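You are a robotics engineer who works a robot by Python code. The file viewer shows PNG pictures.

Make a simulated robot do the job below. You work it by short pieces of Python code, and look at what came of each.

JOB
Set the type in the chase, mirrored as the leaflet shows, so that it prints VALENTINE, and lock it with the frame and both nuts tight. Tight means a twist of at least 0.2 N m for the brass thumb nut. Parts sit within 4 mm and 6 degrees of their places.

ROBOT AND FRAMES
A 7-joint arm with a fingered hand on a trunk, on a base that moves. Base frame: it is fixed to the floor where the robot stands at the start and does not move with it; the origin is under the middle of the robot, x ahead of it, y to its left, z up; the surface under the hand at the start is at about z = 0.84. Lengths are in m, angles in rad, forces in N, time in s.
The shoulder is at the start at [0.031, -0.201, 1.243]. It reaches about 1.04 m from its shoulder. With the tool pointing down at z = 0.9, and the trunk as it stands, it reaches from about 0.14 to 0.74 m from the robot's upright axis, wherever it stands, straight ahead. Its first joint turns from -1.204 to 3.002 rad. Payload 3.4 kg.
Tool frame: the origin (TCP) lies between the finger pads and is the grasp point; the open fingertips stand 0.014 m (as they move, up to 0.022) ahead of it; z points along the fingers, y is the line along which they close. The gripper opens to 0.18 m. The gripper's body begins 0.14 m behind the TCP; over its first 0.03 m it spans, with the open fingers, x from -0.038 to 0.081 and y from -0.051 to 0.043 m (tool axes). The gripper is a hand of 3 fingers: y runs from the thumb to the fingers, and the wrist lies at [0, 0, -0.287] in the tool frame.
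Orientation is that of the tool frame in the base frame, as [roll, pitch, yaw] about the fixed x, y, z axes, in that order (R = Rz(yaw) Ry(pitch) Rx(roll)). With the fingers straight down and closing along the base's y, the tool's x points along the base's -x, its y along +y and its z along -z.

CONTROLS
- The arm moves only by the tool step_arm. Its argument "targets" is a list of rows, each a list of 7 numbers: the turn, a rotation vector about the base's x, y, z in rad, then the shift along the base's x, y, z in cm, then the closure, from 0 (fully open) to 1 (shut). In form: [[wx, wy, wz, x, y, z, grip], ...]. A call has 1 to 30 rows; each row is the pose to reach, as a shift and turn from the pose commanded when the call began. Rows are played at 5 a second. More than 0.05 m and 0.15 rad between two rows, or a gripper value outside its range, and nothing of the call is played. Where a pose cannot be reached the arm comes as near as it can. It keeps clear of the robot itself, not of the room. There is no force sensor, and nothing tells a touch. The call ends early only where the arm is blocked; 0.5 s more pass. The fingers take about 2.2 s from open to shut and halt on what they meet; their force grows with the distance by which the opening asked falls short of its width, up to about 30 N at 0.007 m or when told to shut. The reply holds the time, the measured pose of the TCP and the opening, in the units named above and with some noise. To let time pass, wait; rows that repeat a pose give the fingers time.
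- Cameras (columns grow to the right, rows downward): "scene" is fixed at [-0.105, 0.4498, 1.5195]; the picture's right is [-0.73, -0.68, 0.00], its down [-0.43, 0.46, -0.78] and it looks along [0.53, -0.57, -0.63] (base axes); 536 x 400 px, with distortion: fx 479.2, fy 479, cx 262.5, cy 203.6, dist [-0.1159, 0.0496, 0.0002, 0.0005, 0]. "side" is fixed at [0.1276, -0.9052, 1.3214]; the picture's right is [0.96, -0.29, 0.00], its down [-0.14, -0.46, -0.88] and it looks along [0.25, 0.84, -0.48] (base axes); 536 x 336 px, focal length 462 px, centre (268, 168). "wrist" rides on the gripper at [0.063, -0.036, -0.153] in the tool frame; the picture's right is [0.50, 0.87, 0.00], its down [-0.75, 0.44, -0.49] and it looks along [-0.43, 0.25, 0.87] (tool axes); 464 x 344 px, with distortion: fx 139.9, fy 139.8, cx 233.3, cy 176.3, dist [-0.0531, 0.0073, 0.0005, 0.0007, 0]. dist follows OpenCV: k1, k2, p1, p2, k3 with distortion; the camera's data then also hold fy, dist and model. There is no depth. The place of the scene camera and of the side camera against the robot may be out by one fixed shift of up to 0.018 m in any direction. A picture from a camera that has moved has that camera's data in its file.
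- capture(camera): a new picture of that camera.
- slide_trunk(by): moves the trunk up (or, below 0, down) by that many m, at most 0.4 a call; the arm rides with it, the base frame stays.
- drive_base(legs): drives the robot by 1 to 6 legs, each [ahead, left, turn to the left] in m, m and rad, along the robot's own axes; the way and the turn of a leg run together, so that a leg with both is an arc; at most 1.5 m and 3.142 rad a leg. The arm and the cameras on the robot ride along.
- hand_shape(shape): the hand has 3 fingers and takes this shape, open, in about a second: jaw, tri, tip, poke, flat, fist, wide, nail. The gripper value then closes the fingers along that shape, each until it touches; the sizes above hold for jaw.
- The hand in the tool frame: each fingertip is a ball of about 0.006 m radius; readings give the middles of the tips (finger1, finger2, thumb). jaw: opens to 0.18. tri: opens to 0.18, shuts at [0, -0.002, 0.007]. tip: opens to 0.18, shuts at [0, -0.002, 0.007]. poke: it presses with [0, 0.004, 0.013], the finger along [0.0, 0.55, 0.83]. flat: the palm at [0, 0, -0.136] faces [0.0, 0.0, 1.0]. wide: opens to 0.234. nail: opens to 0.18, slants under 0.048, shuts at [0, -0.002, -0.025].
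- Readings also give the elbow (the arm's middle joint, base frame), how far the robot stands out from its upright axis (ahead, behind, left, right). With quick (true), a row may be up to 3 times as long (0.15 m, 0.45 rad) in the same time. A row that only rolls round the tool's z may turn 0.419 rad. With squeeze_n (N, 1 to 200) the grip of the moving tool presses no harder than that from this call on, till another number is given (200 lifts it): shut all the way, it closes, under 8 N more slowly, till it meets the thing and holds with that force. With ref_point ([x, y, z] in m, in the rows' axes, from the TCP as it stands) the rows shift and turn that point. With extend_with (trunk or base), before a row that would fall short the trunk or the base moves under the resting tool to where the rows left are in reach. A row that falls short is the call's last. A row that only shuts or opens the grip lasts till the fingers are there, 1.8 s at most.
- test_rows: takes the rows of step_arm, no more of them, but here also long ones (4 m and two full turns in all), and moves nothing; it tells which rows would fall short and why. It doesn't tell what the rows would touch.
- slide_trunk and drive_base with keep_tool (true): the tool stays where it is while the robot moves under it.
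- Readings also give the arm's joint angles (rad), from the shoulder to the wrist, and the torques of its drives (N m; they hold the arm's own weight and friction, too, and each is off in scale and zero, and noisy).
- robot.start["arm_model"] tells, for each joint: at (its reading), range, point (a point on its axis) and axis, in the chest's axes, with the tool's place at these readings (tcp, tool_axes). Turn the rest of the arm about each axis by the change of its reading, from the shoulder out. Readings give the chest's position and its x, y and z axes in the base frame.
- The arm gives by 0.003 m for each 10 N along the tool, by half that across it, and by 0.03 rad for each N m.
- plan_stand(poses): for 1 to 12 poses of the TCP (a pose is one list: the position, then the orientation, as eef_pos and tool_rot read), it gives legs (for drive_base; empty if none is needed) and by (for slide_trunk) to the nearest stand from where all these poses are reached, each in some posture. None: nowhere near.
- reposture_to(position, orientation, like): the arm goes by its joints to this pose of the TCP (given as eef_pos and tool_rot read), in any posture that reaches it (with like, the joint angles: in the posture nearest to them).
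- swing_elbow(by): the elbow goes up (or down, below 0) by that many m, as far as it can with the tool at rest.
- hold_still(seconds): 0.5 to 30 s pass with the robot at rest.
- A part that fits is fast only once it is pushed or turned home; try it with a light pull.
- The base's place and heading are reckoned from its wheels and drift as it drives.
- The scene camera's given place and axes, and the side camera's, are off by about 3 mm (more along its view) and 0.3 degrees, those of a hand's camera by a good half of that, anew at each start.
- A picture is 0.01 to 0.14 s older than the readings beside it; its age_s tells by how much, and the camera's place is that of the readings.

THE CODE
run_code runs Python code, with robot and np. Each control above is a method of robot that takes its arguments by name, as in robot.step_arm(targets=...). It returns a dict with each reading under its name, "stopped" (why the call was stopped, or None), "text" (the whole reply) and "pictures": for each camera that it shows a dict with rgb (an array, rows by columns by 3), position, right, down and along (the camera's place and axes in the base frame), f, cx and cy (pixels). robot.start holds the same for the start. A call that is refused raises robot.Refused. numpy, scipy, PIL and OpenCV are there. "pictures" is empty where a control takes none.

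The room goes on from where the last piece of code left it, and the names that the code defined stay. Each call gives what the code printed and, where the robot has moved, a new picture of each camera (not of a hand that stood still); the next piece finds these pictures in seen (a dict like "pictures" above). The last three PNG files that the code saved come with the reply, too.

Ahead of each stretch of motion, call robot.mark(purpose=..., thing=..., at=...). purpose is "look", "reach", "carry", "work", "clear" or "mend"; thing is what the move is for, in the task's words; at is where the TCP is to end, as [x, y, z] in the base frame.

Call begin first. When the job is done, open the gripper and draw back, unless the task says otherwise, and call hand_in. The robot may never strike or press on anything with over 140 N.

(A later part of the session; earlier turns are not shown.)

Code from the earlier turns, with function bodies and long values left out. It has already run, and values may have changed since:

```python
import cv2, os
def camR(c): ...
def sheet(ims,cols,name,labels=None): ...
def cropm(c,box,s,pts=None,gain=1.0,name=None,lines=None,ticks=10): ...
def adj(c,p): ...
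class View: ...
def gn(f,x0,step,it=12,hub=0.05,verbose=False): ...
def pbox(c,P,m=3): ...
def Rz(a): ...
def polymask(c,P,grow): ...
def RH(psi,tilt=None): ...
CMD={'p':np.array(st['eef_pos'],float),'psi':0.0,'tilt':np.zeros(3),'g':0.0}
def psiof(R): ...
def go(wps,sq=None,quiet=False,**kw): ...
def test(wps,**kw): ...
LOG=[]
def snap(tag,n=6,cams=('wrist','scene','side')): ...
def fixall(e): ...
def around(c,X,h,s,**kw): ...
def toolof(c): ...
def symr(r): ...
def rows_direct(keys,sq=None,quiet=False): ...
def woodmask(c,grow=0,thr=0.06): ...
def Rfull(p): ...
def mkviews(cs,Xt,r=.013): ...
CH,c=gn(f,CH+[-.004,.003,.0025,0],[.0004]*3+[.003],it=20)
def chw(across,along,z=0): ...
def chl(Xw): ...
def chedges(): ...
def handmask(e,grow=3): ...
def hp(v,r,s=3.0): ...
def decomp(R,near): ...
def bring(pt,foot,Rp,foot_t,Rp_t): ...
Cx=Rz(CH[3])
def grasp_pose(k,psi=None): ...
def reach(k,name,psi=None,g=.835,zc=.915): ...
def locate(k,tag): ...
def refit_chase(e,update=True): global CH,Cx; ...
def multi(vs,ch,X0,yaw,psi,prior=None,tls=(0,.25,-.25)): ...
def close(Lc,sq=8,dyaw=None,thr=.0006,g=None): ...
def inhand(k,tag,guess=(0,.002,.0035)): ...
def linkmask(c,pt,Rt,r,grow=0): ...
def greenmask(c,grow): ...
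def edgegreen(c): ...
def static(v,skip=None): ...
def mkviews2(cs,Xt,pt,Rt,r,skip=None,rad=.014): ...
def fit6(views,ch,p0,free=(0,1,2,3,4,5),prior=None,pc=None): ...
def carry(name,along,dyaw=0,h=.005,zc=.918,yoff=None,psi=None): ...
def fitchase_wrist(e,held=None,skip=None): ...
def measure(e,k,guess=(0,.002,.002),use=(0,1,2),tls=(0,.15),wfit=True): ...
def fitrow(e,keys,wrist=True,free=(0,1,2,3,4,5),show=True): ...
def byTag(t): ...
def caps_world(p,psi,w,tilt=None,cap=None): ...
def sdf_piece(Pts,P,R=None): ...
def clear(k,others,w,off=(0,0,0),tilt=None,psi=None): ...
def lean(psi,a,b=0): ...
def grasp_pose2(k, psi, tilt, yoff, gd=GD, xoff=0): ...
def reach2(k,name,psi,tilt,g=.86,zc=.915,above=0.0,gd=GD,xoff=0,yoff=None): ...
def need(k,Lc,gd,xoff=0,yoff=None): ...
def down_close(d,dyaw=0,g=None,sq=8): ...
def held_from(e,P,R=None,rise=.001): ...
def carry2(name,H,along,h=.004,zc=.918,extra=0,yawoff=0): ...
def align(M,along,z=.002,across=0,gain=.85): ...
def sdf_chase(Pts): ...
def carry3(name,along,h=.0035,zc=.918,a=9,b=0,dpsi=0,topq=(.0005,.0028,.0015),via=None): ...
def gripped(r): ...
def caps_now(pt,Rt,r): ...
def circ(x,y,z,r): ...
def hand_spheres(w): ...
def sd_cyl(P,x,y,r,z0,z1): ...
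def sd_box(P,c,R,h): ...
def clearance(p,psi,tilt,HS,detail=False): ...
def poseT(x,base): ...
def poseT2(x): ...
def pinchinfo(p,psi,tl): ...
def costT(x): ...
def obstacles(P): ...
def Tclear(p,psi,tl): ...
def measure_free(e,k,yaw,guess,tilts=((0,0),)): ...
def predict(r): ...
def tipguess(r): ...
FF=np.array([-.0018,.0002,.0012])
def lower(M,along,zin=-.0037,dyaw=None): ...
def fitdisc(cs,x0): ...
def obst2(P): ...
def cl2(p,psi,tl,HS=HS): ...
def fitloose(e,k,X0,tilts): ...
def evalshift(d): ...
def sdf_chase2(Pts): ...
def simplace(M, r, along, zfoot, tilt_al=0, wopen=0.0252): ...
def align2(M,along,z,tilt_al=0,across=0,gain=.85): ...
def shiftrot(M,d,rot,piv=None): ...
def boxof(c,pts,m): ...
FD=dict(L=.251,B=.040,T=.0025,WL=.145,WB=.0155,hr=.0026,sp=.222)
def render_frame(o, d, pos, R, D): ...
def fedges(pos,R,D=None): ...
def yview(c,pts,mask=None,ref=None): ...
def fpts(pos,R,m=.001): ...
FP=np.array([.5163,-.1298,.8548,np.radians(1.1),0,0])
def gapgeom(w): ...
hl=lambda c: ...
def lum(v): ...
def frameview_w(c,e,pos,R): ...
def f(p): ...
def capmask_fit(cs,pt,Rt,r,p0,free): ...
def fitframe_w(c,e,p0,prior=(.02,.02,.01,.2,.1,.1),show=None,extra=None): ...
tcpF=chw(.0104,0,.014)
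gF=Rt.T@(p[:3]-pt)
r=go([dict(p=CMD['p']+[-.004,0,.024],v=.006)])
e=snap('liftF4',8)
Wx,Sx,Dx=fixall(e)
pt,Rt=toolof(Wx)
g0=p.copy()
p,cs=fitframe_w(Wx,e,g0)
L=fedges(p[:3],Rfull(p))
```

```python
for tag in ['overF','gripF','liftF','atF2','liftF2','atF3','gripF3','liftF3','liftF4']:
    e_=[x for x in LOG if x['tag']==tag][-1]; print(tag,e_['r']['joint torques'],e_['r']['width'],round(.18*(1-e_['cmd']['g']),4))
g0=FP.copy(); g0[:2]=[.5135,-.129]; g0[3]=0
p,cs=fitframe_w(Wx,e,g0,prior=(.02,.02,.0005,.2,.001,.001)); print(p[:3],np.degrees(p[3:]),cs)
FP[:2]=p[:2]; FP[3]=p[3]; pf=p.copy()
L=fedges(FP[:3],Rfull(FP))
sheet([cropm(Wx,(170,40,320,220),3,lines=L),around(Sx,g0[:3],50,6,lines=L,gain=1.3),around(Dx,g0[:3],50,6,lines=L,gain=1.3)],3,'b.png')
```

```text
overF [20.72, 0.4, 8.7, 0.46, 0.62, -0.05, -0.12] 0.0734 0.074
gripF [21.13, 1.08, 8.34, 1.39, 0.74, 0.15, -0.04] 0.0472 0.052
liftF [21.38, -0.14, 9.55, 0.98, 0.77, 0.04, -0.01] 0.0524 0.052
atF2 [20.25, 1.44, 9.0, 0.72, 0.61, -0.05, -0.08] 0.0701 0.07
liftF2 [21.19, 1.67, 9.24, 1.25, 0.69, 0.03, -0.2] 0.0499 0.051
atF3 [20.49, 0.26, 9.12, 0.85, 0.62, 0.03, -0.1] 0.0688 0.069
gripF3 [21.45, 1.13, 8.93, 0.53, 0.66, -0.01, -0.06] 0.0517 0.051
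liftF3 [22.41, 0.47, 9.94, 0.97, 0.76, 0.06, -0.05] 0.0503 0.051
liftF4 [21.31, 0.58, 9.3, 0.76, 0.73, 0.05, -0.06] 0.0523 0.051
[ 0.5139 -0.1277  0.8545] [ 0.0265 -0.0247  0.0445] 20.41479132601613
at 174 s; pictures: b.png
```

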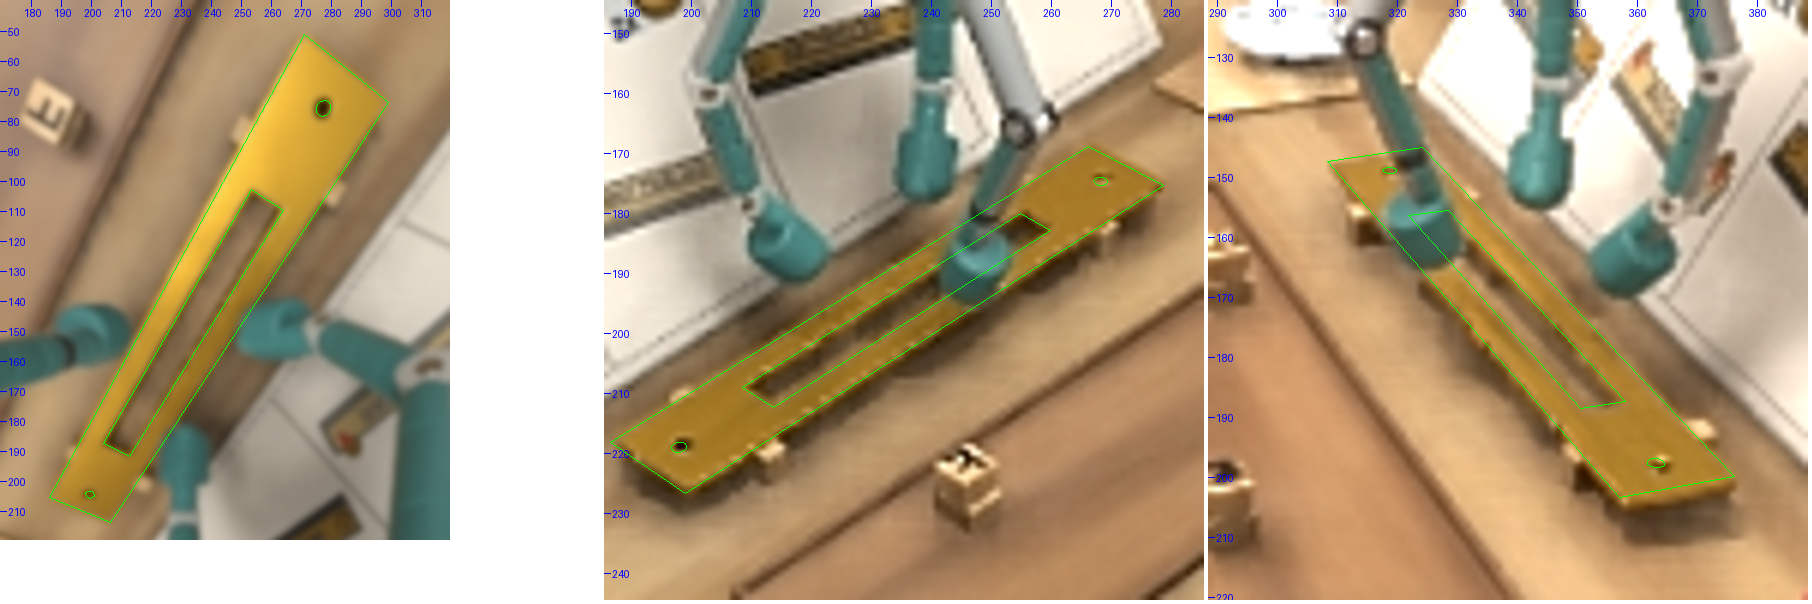

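```python
tF=pf[:3]+Rz(pf[3])@[.0089,0,0]; tF[2]=pf[2]+.0050; d=tF-pt; dps=270+np.degrees(pf[3])-psiof(Rt); print(d*1e3,dps)
robot.mark(purpose='mend',thing='frame',at=tF.tolist())
p0=CMD['p'].copy()
r=go([dict(p=p0+d*[1,1,.55],g=1-.069/.18,psi=CMD['psi']+dps,v=.012),dict(p=p0+d,v=.007)]); print(r['fingertips'])
e=snap('atF4',10); Wx,Sx,Dx=fixall(e); pt,Rt=toolof(Wx); p,cs=fitframe_w(Wx,e,FP,prior=(.02,.02,.01,.2,.002,.002)); print(pt,'frame in tool',(Rt.T@(p[:3]-pt)*1e3).round(1),p[:3],np.degrees(p[3:]),psiof(Rt),cs)
```

```text
[  5.0709   1.2579 -33.6098] -0.18190767649042527
t 175.9 stopped None pos [0.5232, -0.1284, 0.8607] err mm [-1.7  0.9  2.2] rot err deg [-0.11  0.26  0.3 ] w 0.0693 q [1.532, 0.7, -1.733, 1.628, -1.641, 1.372, -2.203]
[[0.0355, 0.0197, 0.0071], [-0.0349, 0.0198, 0.0065], [-0.0001, -0.0414, 0.0071]]
[ 0.5238 -0.1269  0.8593] frame in tool [-0.8 -8.6  5.4] [ 0.5151 -0.1277  0.854 ] [-0.054  -0.0569  0.2539] 270.1561168233563 27.20390742774744
at 176 s; pictures: scene, wrist, side
```

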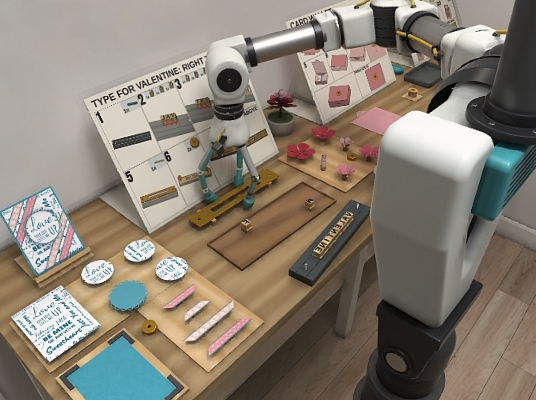

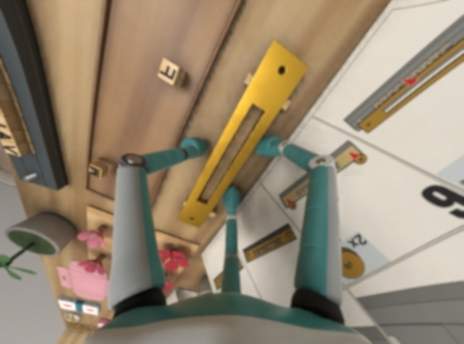

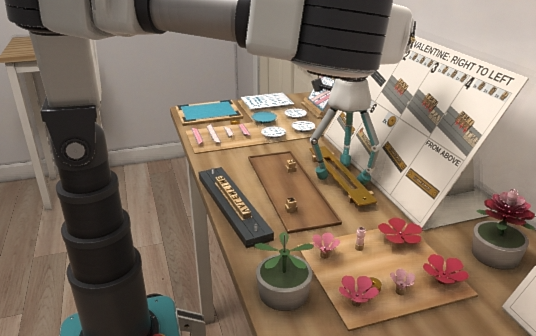

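```python
r=rows_direct([dict(p=CMD['p']+[0,-.0005,-.0005],psi=CMD['psi']-.15),dict(g=1-.030/.18)],sq=6); print(r['fingertips'])
t=np.array(r['fingertips']); gap=(t[0,1]+t[1,1])/2-t[2,1]; print('gap',gap)
if gap>.046:
    robot.mark(purpose='carry',thing='frame',at=tcpF.tolist())
    r=go([dict(p=CMD['p']+[0,0,.012],v=.004)]); print(r['fingertips'])
e=snap('liftF5',8); Wx,Sx,Dx=fixall(e); pt,Rt=toolof(Wx)
g0=p.copy(); g0[:3]=pt+Rt@[0,-.0087,.006]
p,cs=fitframe_w(Wx,e,g0); print(pt,'frame in tool',(Rt.T@(p[:3]-pt)*1e3).round(1),p[:3],np.degrees(p[3:]),psiof(Rt),cs)
L=fedges(p[:3],Rfull(p))
sheet([around(Sx,g0[:3],50,7,lines=L,gain=1.3),around(Dx,g0[:3],50,7,lines=L,gain=1.3)],2,'b.png')
```

```text
t 178.3 stopped None pos [0.5229, -0.1299, 0.8593] err mm [-2.  -0.1  1.3] rot err deg [-0.06  0.32 -0.07] w 0.0216 q [1.529, 0.698, -1.733, 1.625, -1.641, 1.37, -2.197]
[[0.0099, 0.0072, 0.0065], [-0.0115, 0.0066, 0.0054], [0.0007, -0.0163, 0.0064]]
gap 0.0232
[ 0.524  -0.1279  0.8577] frame in tool [ 2.9 -1.4 27. ] [ 0.5224 -0.125   0.8307] [ 4.638  13.9111  9.5046] 269.6358769280673 100.55393484141374
at 178 s; pictures: scene, wrist, side, b.png
```

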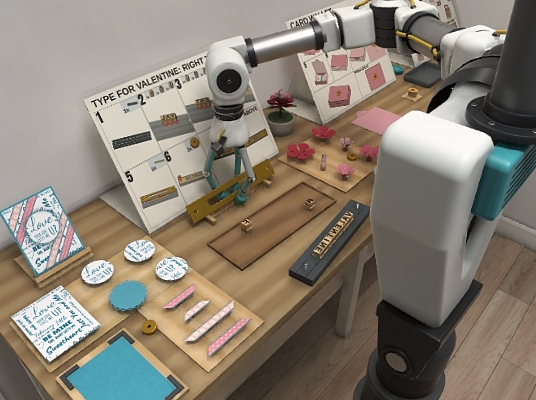

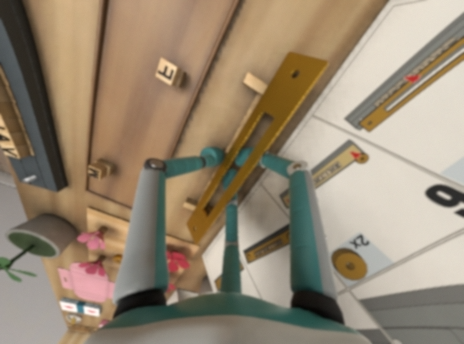

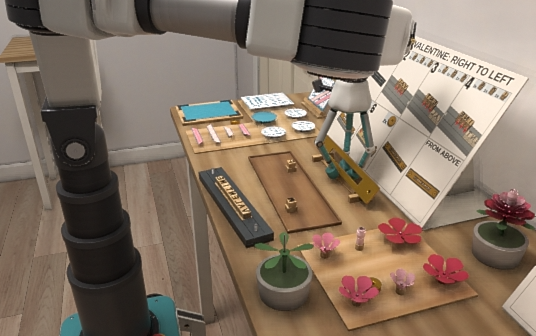

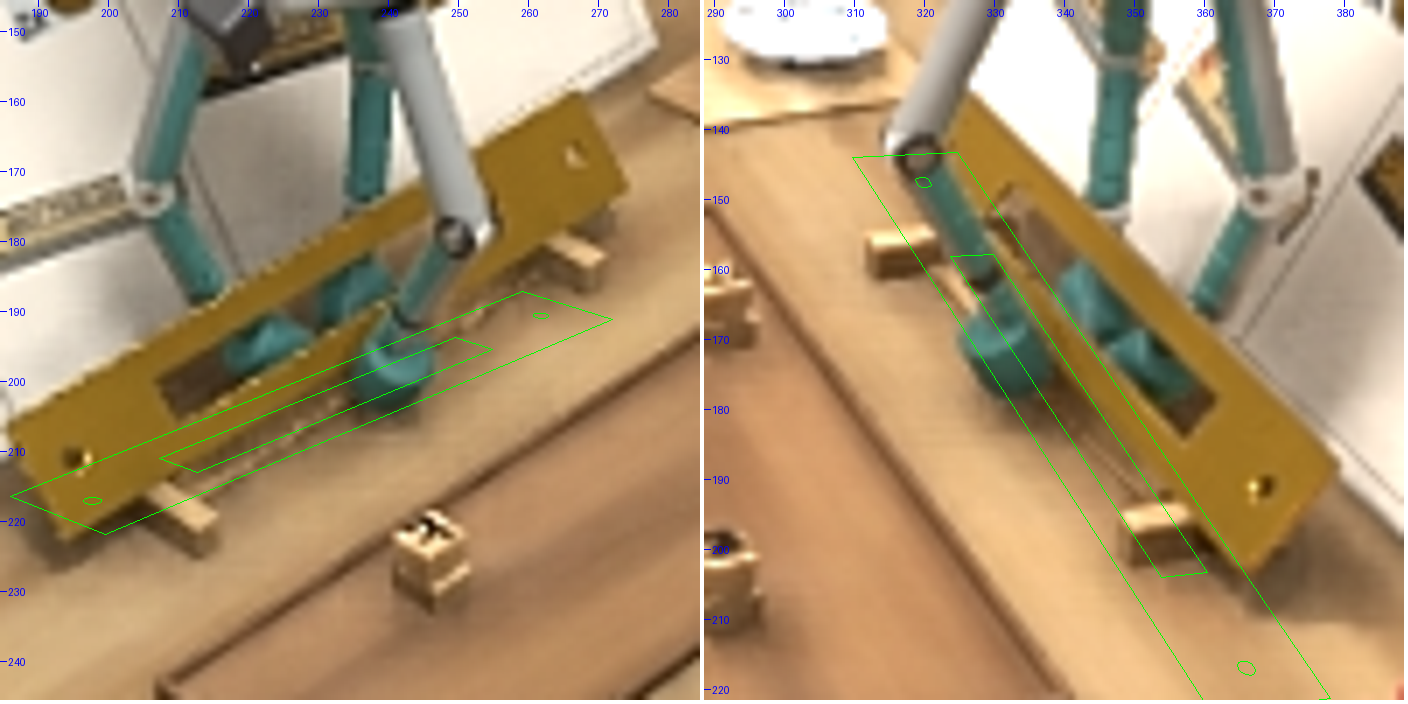

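```python
sheet([cropm(Dx,(345,175,385,210),18,gain=1.2,ticks=5),cropm(Sx,(184,200,224,232),18,gain=1.4,ticks=5)],2,'a.png')
cropm(Wx,(225,40,335,150),8,gain=1.2,name='b.png')
```

```text
at 178 s; pictures: a.png, b.png
```

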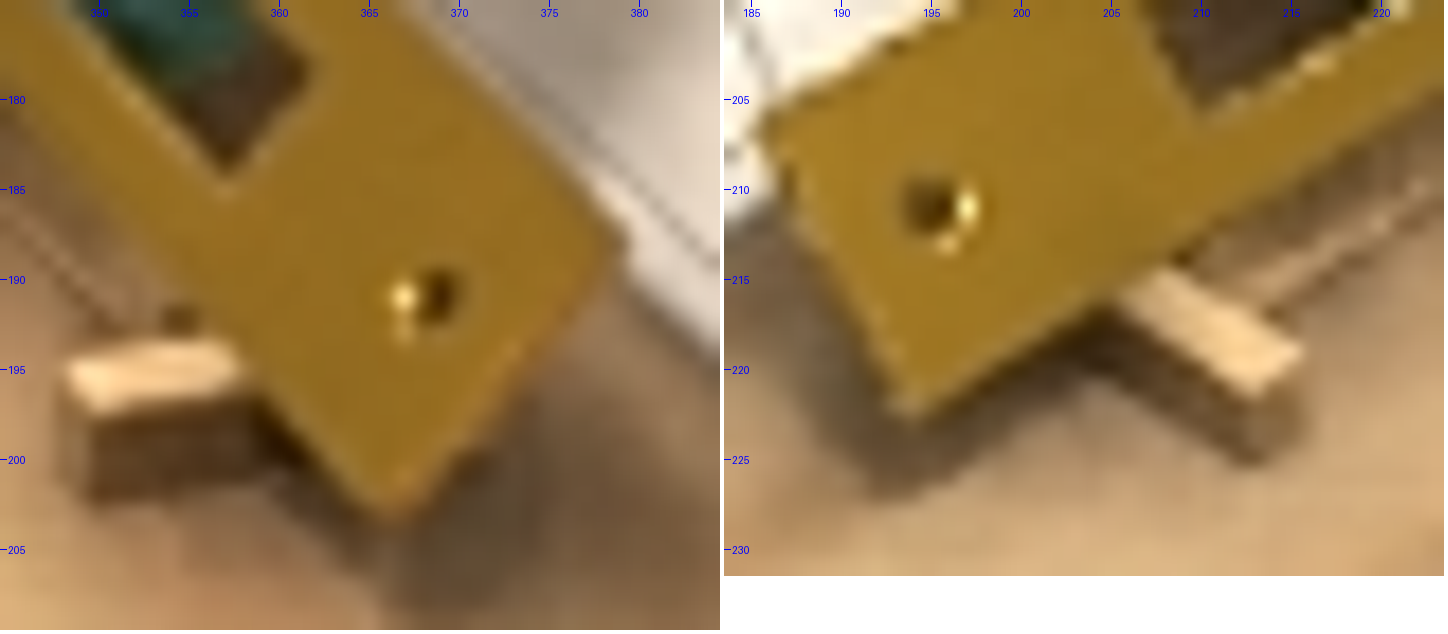

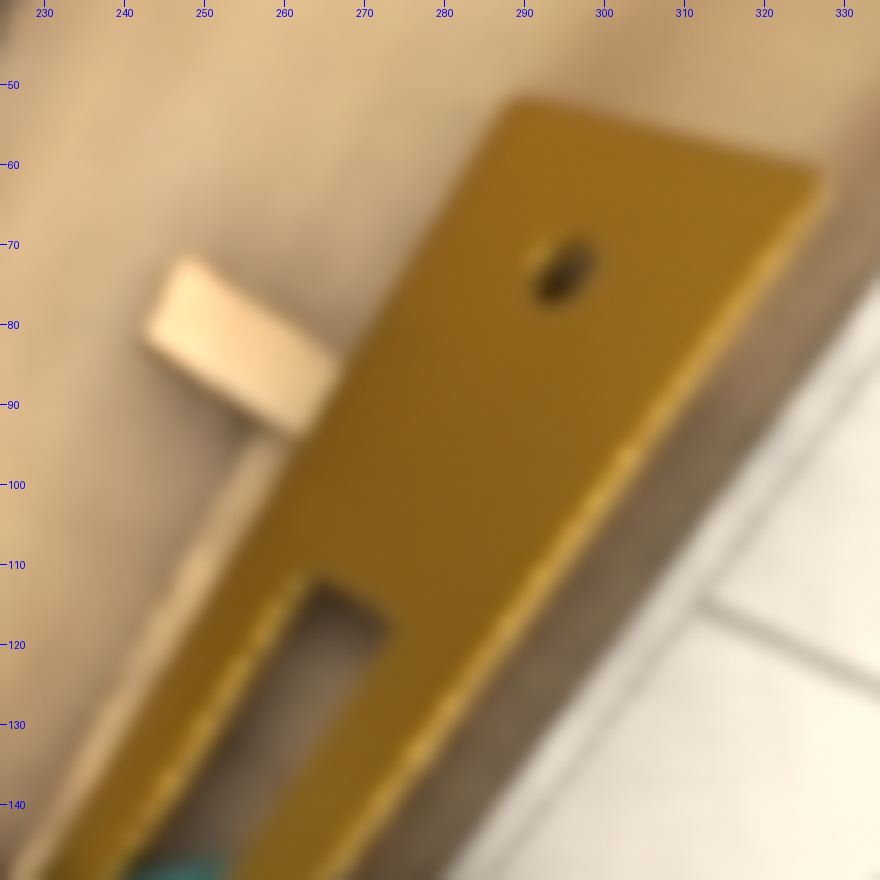

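```python
robot.mark(purpose='mend',thing='frame',at=pt.tolist())
p0=CMD['p'].copy()
r=rows_direct([dict(g=1-w/.18,p=p0+[0,0,dz]) for w,dz in((.036,.0005),(.044,.001),(.052,.0015),(.061,.0017),(.070,.0017))]); print(r['fingertips'])
e=snap('atF5',10); Wx,Sx,Dx=fixall(e); pt,Rt=toolof(Wx)
best=min((fitframe_w(Wx,e,np.r_[x_,-.128,.8545,0,0,0],prior=(.02,.02,.01,.2,.05,.05)) for x_ in(.514,.519,.524)),key=lambda o:o[1]); p,cs=best
print(pt,'frame in tool',(Rt.T@(p[:3]-pt)*1e3).round(1),p[:3],np.degrees(p[3:]),psiof(Rt),cs)
L=fedges(p[:3],Rfull(p))
sheet([cropm(Wx,(170,30,320,230),3,lines=L),around(Sx,p[:3],50,6,lines=L,gain=1.3),around(Dx,p[:3],50,6,lines=L,gain=1.3)],3,'b.png')
```

```text
t 180.9 stopped None pos [0.5227, -0.1284, 0.8617] err mm [-2.2  1.4  2. ] rot err deg [-0.06  0.32 -0.07] w 0.0695 q [1.534, 0.702, -1.73, 1.628, -1.637, 1.375, -2.197]
[[0.0363, 0.0204, 0.0071], [-0.0357, 0.0199, 0.0075], [0.0002, -0.0411, 0.0073]]
[ 0.5232 -0.1286  0.8618] frame in tool [-0.8 -8.4  7. ] [ 0.5148 -0.1294  0.8549] [ 0.2144 -0.2346  0.5984] 269.7634776634725 24.369879513008822
at 181 s; pictures: scene, wrist, side, b.png
```

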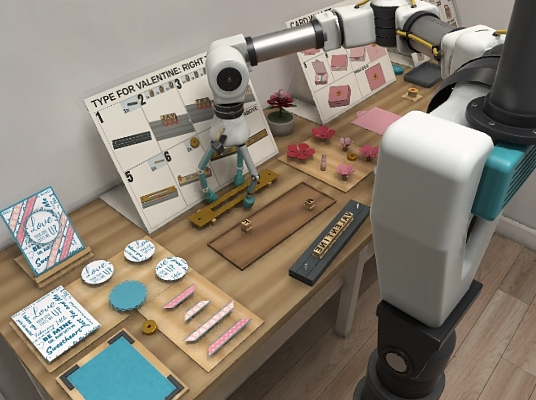

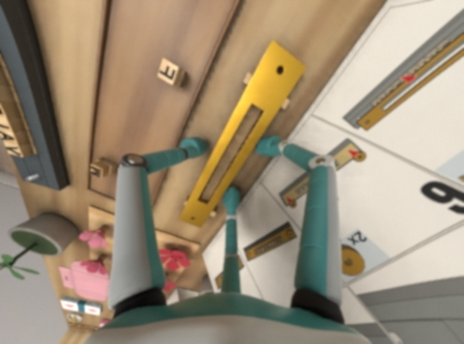

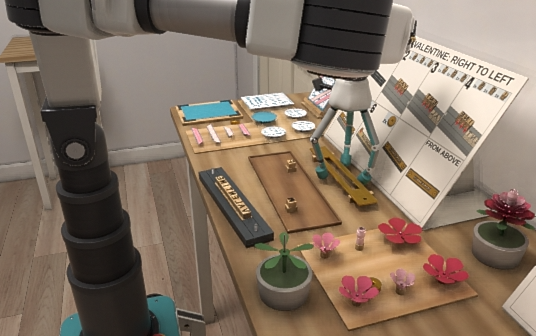

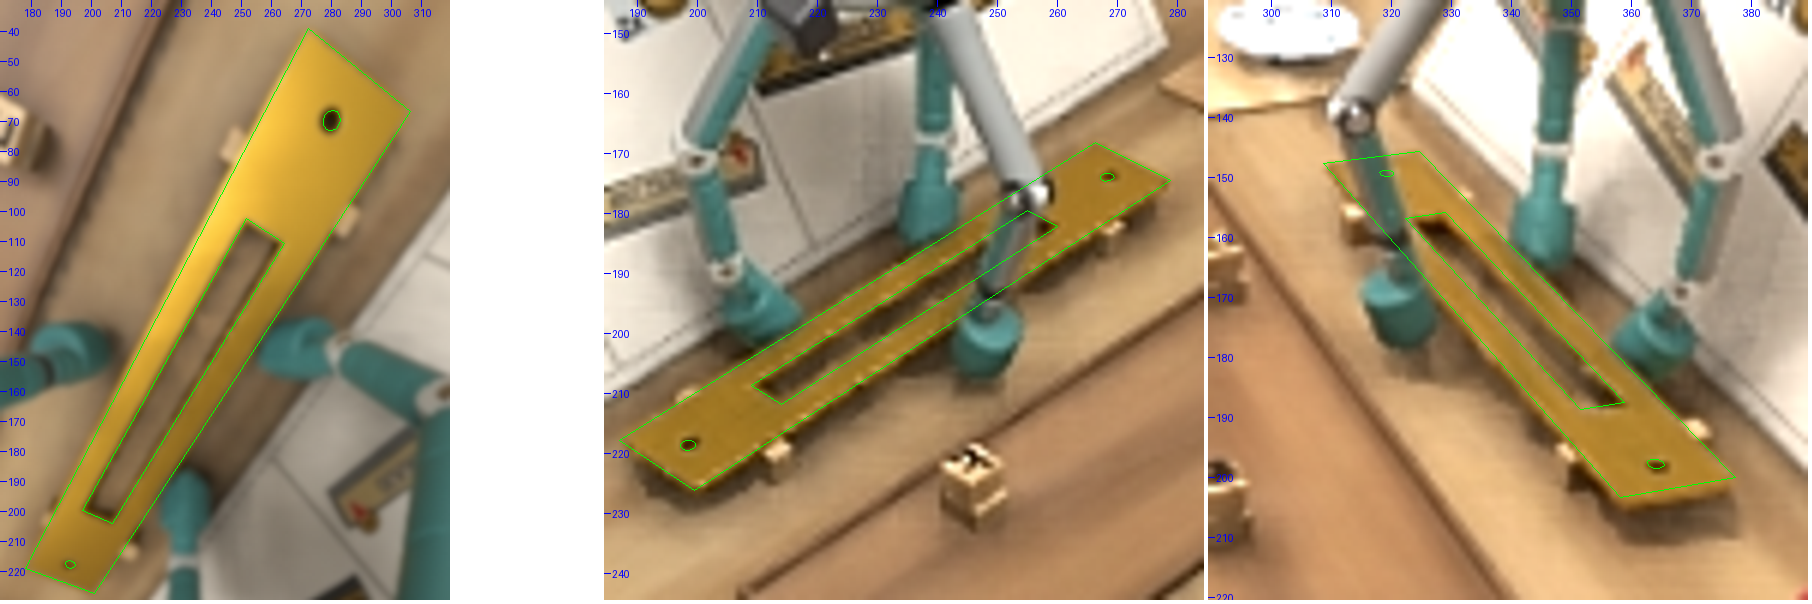

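```python
r=rows_direct([dict(p=CMD['p']+[0,-.0005,-.0003],psi=CMD['psi']+.3),dict(g=1-.044/.18)],sq=7); print(r['fingertips'])
t=np.array(r['fingertips']); gap=(t[0,1]+t[1,1])/2-t[2,1]; print('gap',gap)
e=snap('gripF6',8); Wx,Sx,Dx=fixall(e); pt,Rt=toolof(Wx); p,cs=fitframe_w(Wx,e,p); print('frame in tool',(Rt.T@(p[:3]-pt)*1e3).round(1),np.degrees(p[3:]),cs)
if gap>.046 and cs<40 and r['width']>.046:
    robot.mark(purpose='carry',thing='frame',at=tcpF.tolist())
    r=go([dict(p=CMD['p']+[0,0,.012],v=.004)]); print(r['fingertips'])
    e=snap('liftF6',8); Wx,Sx,Dx=fixall(e); pt,Rt=toolof(Wx)
    g0=p.copy(); g0[:3]=pt+Rt@[0,-.0087,.008]
    p,cs=fitframe_w(Wx,e,g0); print(pt,'frame in tool',(Rt.T@(p[:3]-pt)*1e3).round(1),p[:3],np.degrees(p[3:]),psiof(Rt),cs)
L=fedges(p[:3],Rfull(p))
sheet([around(Sx,p[:3],50,7,lines=L,gain=1.3),around(Dx,p[:3],50,7,lines=L,gain=1.3)],2,'b.png')
```

```text
t 182.3 stopped None pos [0.5228, -0.13, 0.8619] err mm [-2.1  0.3  2.5] rot err deg [-0.06  0.26  0.15] w 0.0501 q [1.534, 0.705, -1.73, 1.628, -1.637, 1.375, -2.21]
[[0.0218, 0.0142, 0.0058], [-0.0232, 0.0158, 0.0055], [0.0003, -0.0334, 0.007]]
gap 0.0484
frame in tool [-0.4 -8.7  6.9] [0.0846 0.0041 1.7574] 27.47543575816259
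t 183.7 stopped None pos [0.5221, -0.1296, 0.8733] err mm [-2.8  0.7  1.9] rot err deg [-0.06  0.26  0.15] w 0.0515 q [1.548, 0.707, -1.721, 1.639, -1.627, 1.393, -2.204]
[[0.0236, 0.014, 0.0061], [-0.0244, 0.0141, 0.0056], [0.0, -0.0339, 0.0073]]
[ 0.5225 -0.1281  0.8723] frame in tool [ -0.6 -10.5   7.2] [ 0.5119 -0.1288  0.8651] [0.3457 0.2341 1.0626] 270.13500542922986 32.98677043824228
at 184 s; pictures: scene, wrist, side, b.png
```

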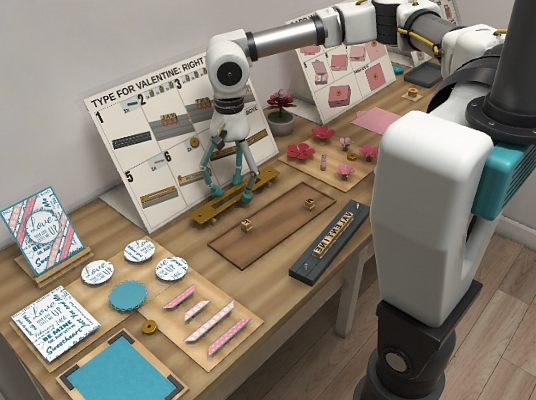

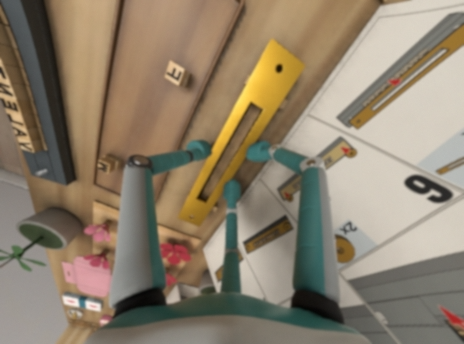

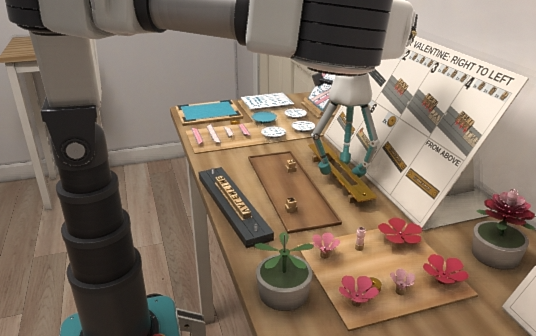

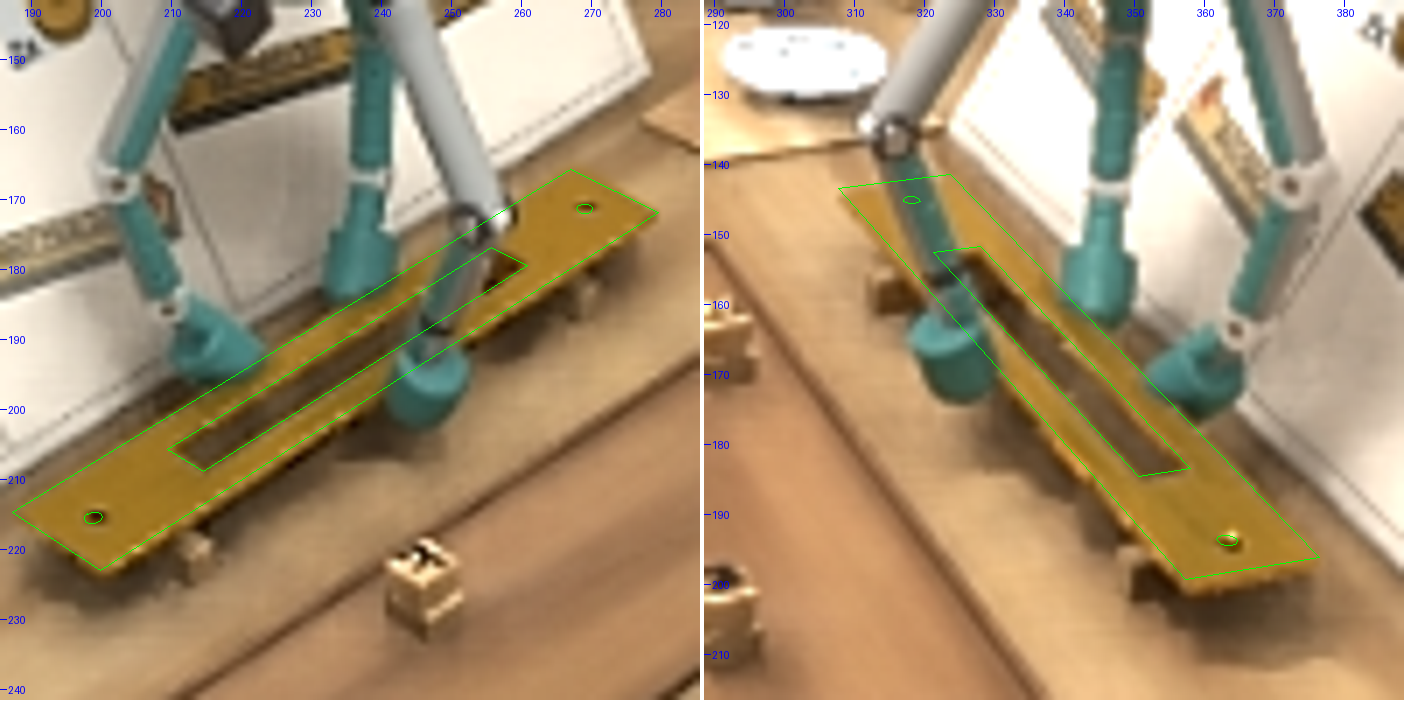

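```python
gF=Rt.T@(p[:3]-pt)
r=go([dict(p=CMD['p']+[0,0,.021],v=.006)]); print(r['fingertips'])
e=snap('liftF7',8); Wx,Sx,Dx=fixall(e); pt,Rt=toolof(Wx)
g0=p.copy(); g0[:3]=pt+Rt@gF
p,cs=fitframe_w(Wx,e,g0); print(pt,'frame in tool',(Rt.T@(p[:3]-pt)*1e3).round(1),p[:3],np.degrees(p[3:]),psiof(Rt),cs)
L=fedges(p[:3],Rfull(p))
sheet([around(Sx,g0[:3],50,7,lines=L,gain=1.3),around(Dx,g0[:3],50,7,lines=L,gain=1.3)],2,'b.png')
```

```text
t 185.2 stopped None pos [0.5228, -0.1293, 0.8934] err mm [-2.1  1.   1. ] rot err deg [-0.06  0.26  0.15] w 0.0515 q [1.574, 0.714, -1.705, 1.649, -1.606, 1.424, -2.206]
[[0.0236, 0.014, 0.0061], [-0.0244, 0.0141, 0.0056], [0.0, -0.0339, 0.0073]]
[ 0.5234 -0.1289  0.8926] frame in tool [ -0.5 -10.6   7.2] [ 0.5127 -0.1294  0.8854] [ 0.3769  0.1857 -0.2706] 270.1813670379505 30.50056566491174
at 185 s; pictures: scene, wrist, side, b.png
```

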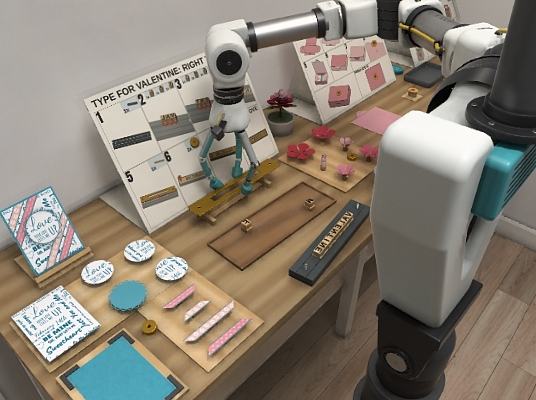

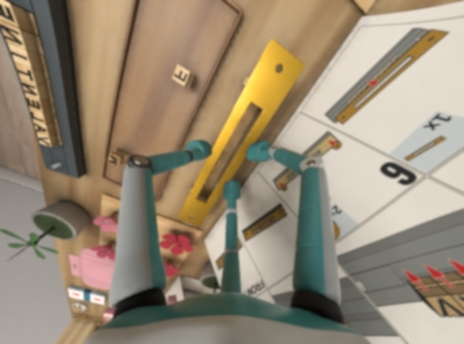

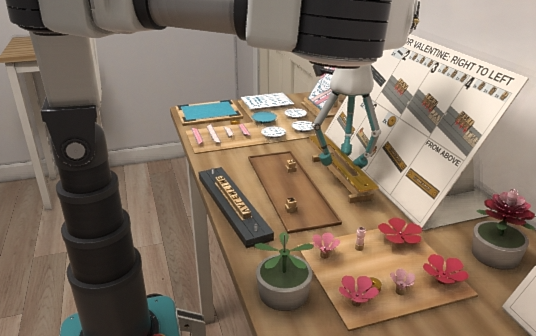

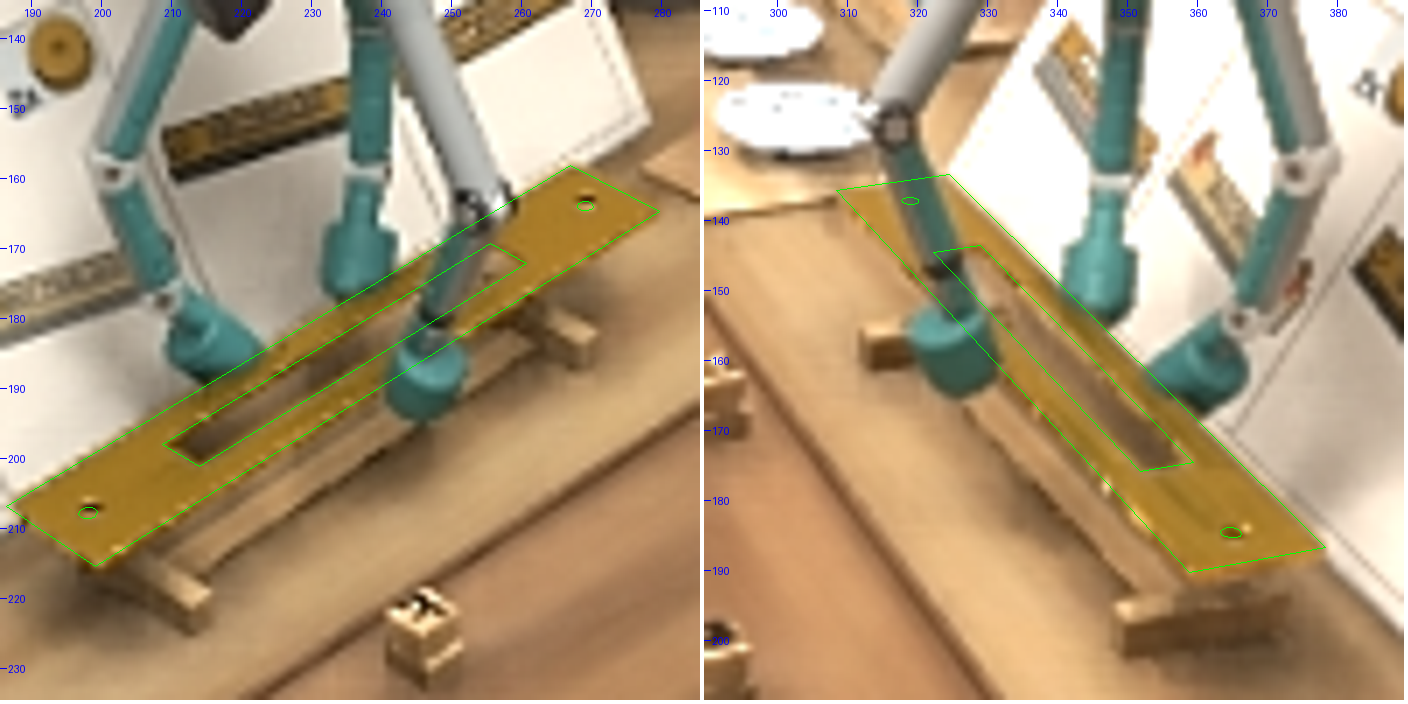

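```python
FD['T']=.0035
gF=Rt.T@(p[:3]-pt); RF=Rt.T@Rfull(np.r_[p[:4],0,0]); yawoff=np.degrees(p[3])-(psiof(Rt)-270)
psiC=270+np.degrees(CH[3])-yawoff+(CMD['psi']-psiof(Rt)); tgt=chw(0,0,.0215)-RH(270+np.degrees(CH[3]))@gF; c=tgt-FF; print(yawoff,psiC,c)
p0=CMD['p'].copy()
wps=[dict(p=p0+(c-p0)*[.06,.06,0]+[0,0,.002],v=.012),dict(p=np.r_[(p0+(c-p0)*.94)[:2],.895],psi=psiC,v=.024),dict(p=np.r_[c[:2],.892],v=.01),dict(p=c,v=.005)]
test(wps)
r=go(wps); print(r['fingertips'])
e=snap('hoverF',10); Wx,Sx,Dx=fixall(e); pt,Rt=toolof(Wx)
g0=np.r_[pt+Rt@gF,CH[3],0,0]
p,cs=fitframe_w(Wx,e,g0); print('frame in tool',(Rt.T@(p[:3]-pt)*1e3).round(1),(chl(p[:3])*1e3).round(1),np.degrees(p[3:]),psiof(Rt),cs)
L=fedges(p[:3],Rfull(p))
cropm(Wx,(160,20,330,240),4,name='a.png',gain=1.15)
sheet([around(Sx,g0[:3],55,7,gain=1.5),around(Dx,g0[:3],50,7,gain=1.3)],2,'b.png')
```

```text
0.19553583115081363 277.95418819873254 [ 0.2845 -0.1671  0.8838]
15 rows: every row is in reach
t 189.0 stopped None pos [0.2838, -0.1664, 0.8853] err mm [-0.7  0.7  1.5] rot err deg [-0.11  0.37 -0.09] w 0.0512 q [1.583, 1.018, -1.794, 2.409, -1.756, 1.426, -1.874]
[[0.0242, 0.013, 0.0065], [-0.0244, 0.0141, 0.0056], [0.0, -0.0339, 0.0073]]
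frame in tool [ -1.8 -10.5   6.5] [ 0.3 -1.7 21.8] [8.3551 1.0509 3.2823] 277.86883625798725 53.41205333615736
at 189 s; pictures: scene, wrist, side, a.png, b.png
```

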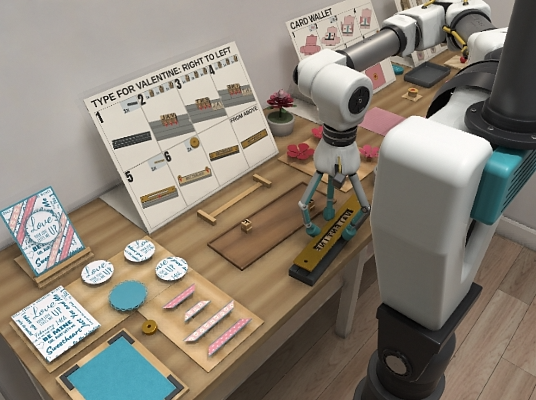

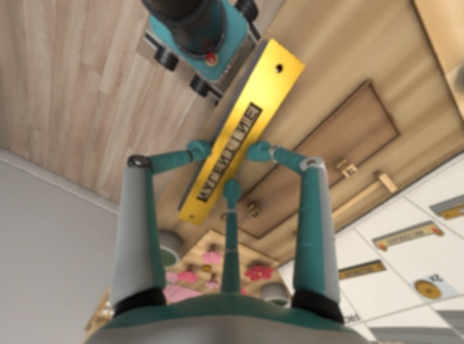

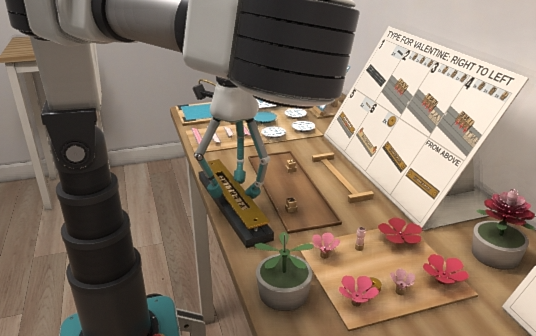

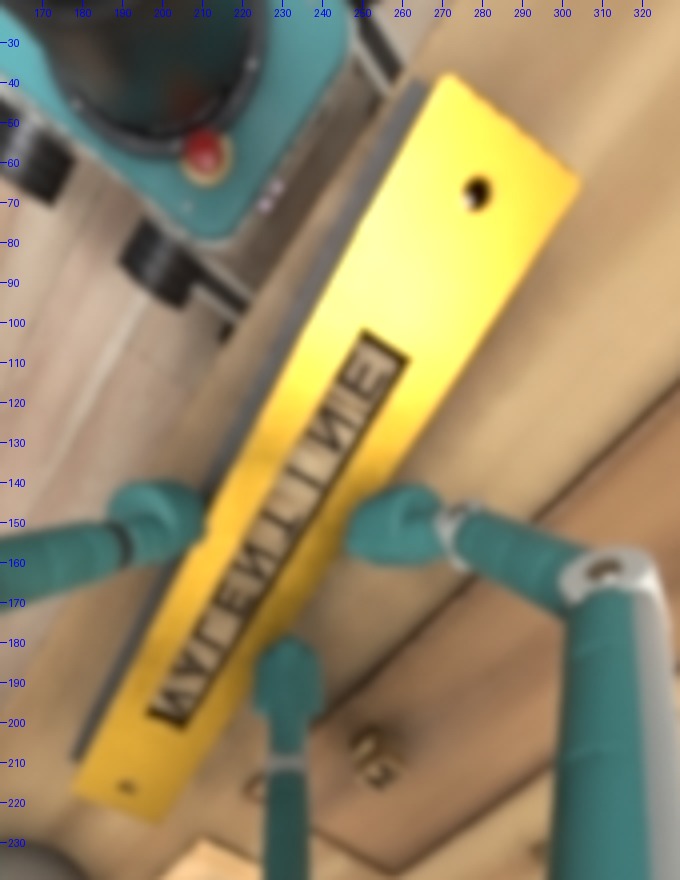

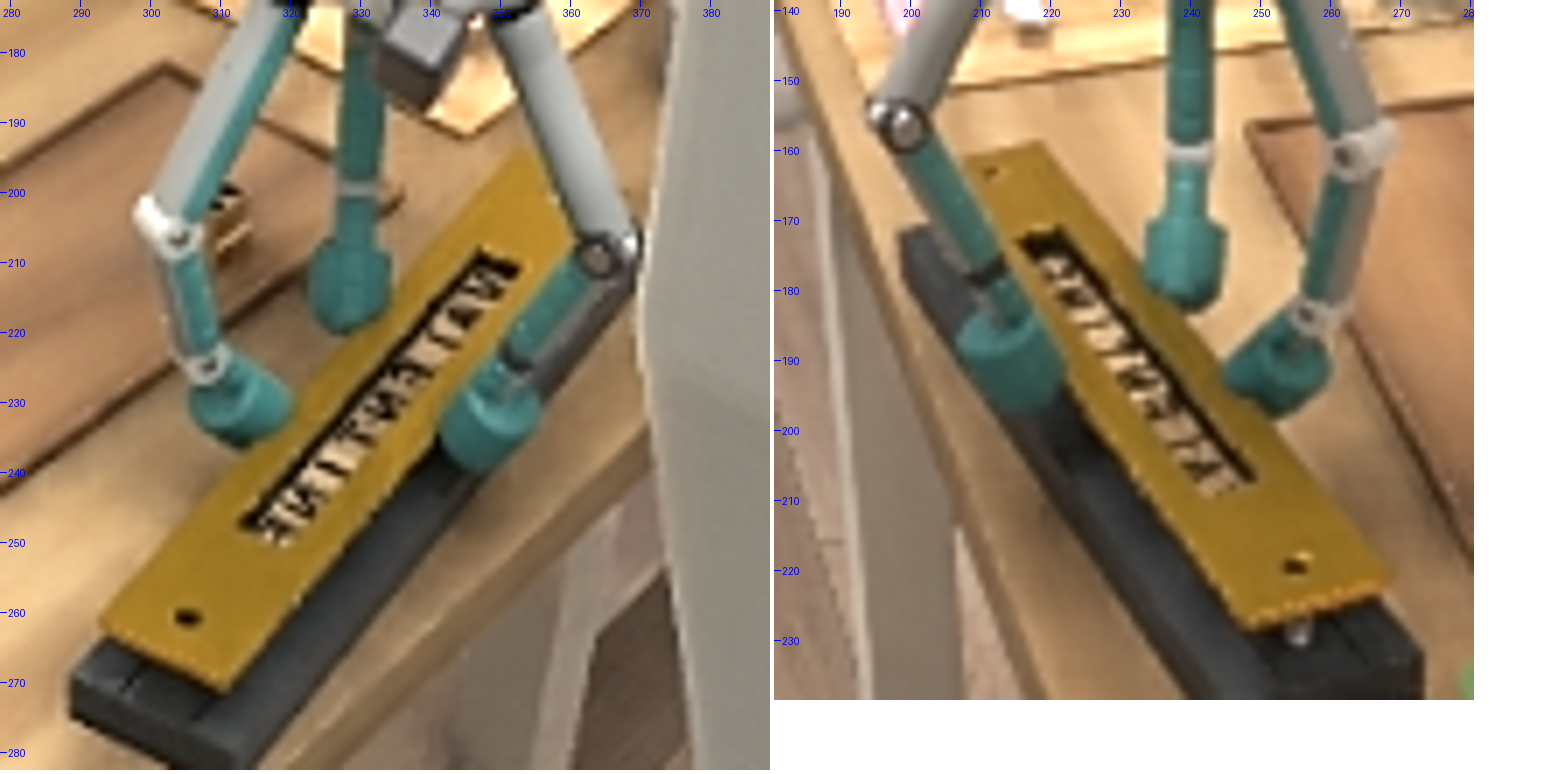

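```python
def scene_labels(v,p,stat):
    lab,t,x,y=render_frame(v.o,v.d,p[:3],Rfull(p),FD); sl,st=stat
    fl=np.array([0,1,2,3,0,4,0,5])[lab]
    return np.where((fl>0)&(t<st+.0005),fl,sl)
def fitframe_all(e,p0,wrist=True,prior=(.01,.01,.01,.1,.1,.1),verbose=True):
    Wx,Sx,Dx=fixall(e); pt,Rt=toolof(Wx); vs=[]
    pts=fpts(p0[:3],Rfull(p0),.002)+[chw(a,b,0) for a in(-.026,.026) for b in(-.13,.13)]
    for c in(Sx,Dx):
        m=polymask(c,pts,2)*edgegreen(c)*linkmask(c,pt,Rt,e['r'])*greenmask(c,1)
        if c is Sx: m[:,366:]=0
        v=View(c,pbox(c,pts,3),4,.25,m); lum(v); static(v); vs.append(v)
    if wrist:
        m=polymask(Wx,[q for q in fpts(p0[:3],Rfull(p0),.002)]+[chw(-.026,b,0) for b in np.linspace(-.13,.13,7)],3)*handmask(e,1)*greenmask(Wx,2); vw=View(Wx,pbox(Wx,pts,4),3,1.15,m)
        sel=cv2.resize(cv2.dilate(vw.w,np.ones((9,9))),None,fx=3,fy=3,interpolation=cv2.INTER_NEAREST)>0; dc=vw.dc[sel]; cache={}
        class T: pass
        def wview(q):
            key=tuple(np.round(q,7))
            if key not in cache:
                R=Rz(q[3]); cc=adj(Wx,np.r_[0,0,0,0,0,q[3]]); cc['position']=pt+R@(Wx['position']-pt)+q[:3]
                u=T(); u.o=cc['position']; u.d=(dc@camR(cc)).astype(np.float32); static(u); u.c=cc; cache[key]=u
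            return cache[key]
    def f(x):
        p=x[:6]; out=[hp(v,v.fit(scene_labels(v,p,(v.slab,v.st)),22,smooth=(0,3,10)),3.) for v in vs]
        if wrist:
            u=wview(x[6:]); lab=np.zeros(sel.shape,int); lab[sel]=scene_labels(u,p,(u.slab,u.st)); out.append(hp(vw,vw.fit(lab,22,smooth=(0,3,10,20)),3.))
            out.append(np.r_[x[6:9]/.0015,x[9]/.003]*.1)
        return np.concatenate(out+[(p-p0)/np.array(prior)*.05])
    x0=np.r_[p0,np.zeros(4)] if wrist else p0; st=[.0003]*3+[.002,.002,.02]+([.0003]*3+[.002] if wrist else [])
    x,c=gn(f,x0,st,it=10,hub=.04); p=x[:6]; R=Rfull(p)
    hl=[chl(p[:3]+R@[0,s*FD['sp']/2,0]) for s in(1,-1)]; tl=Cx.T@np.r_[np.degrees(p[4:]),0]
    if verbose: print('centre',(chl(p[:3])*1e3).round(2),'holes L',(hl[0]*1e3).round(2),'R',(hl[1]*1e3).round(2),'yaw',np.degrees(p[3]-CH[3]).round(2),'pitch,roll',tl[:2].round(2),'cam',(x[6:]*1e3).round(1),round(c,1))
    Wc=wview(x[6:]).c if wrist else Wx
    return dict(p=p,Wc=Wc,vs=vs+([vw] if wrist else []),pt=toolof(Wc)[0],Rt=toolof(Wc)[1],S=Sx,D=Dx)
import time; t0=time.time()
F1=fitframe_all(e,g0,wrist=False); F2=fitframe_all(e,F1['p']); print(time.time()-t0, (F2['Rt'].T@(F2['p'][:3]-F2['pt'])*1e3).round(1))
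sheet([v.show(4) for v in F2['vs'][:2]],2,'a.png'); F2['vs'][2].show(4).save('b.png')
```

```text
centre [ 0.26  1.34 21.58] holes L [  0.31 111.94  22.15] R [   0.21 -109.26   21.01] yaw -0.03 pitch,roll [0.3  0.32] cam [] 9.6
centre [ 0.29  1.37 21.6 ] holes L [  0.31 111.97  22.22] R [   0.27 -109.23   20.98] yaw -0.01 pitch,roll [0.32 0.87] cam [0.1 2.3 0.2 3.4] 22.2
127.52980256080627 [ -0.9 -10.9   6.9]
at 189 s; pictures: a.png, b.png
```

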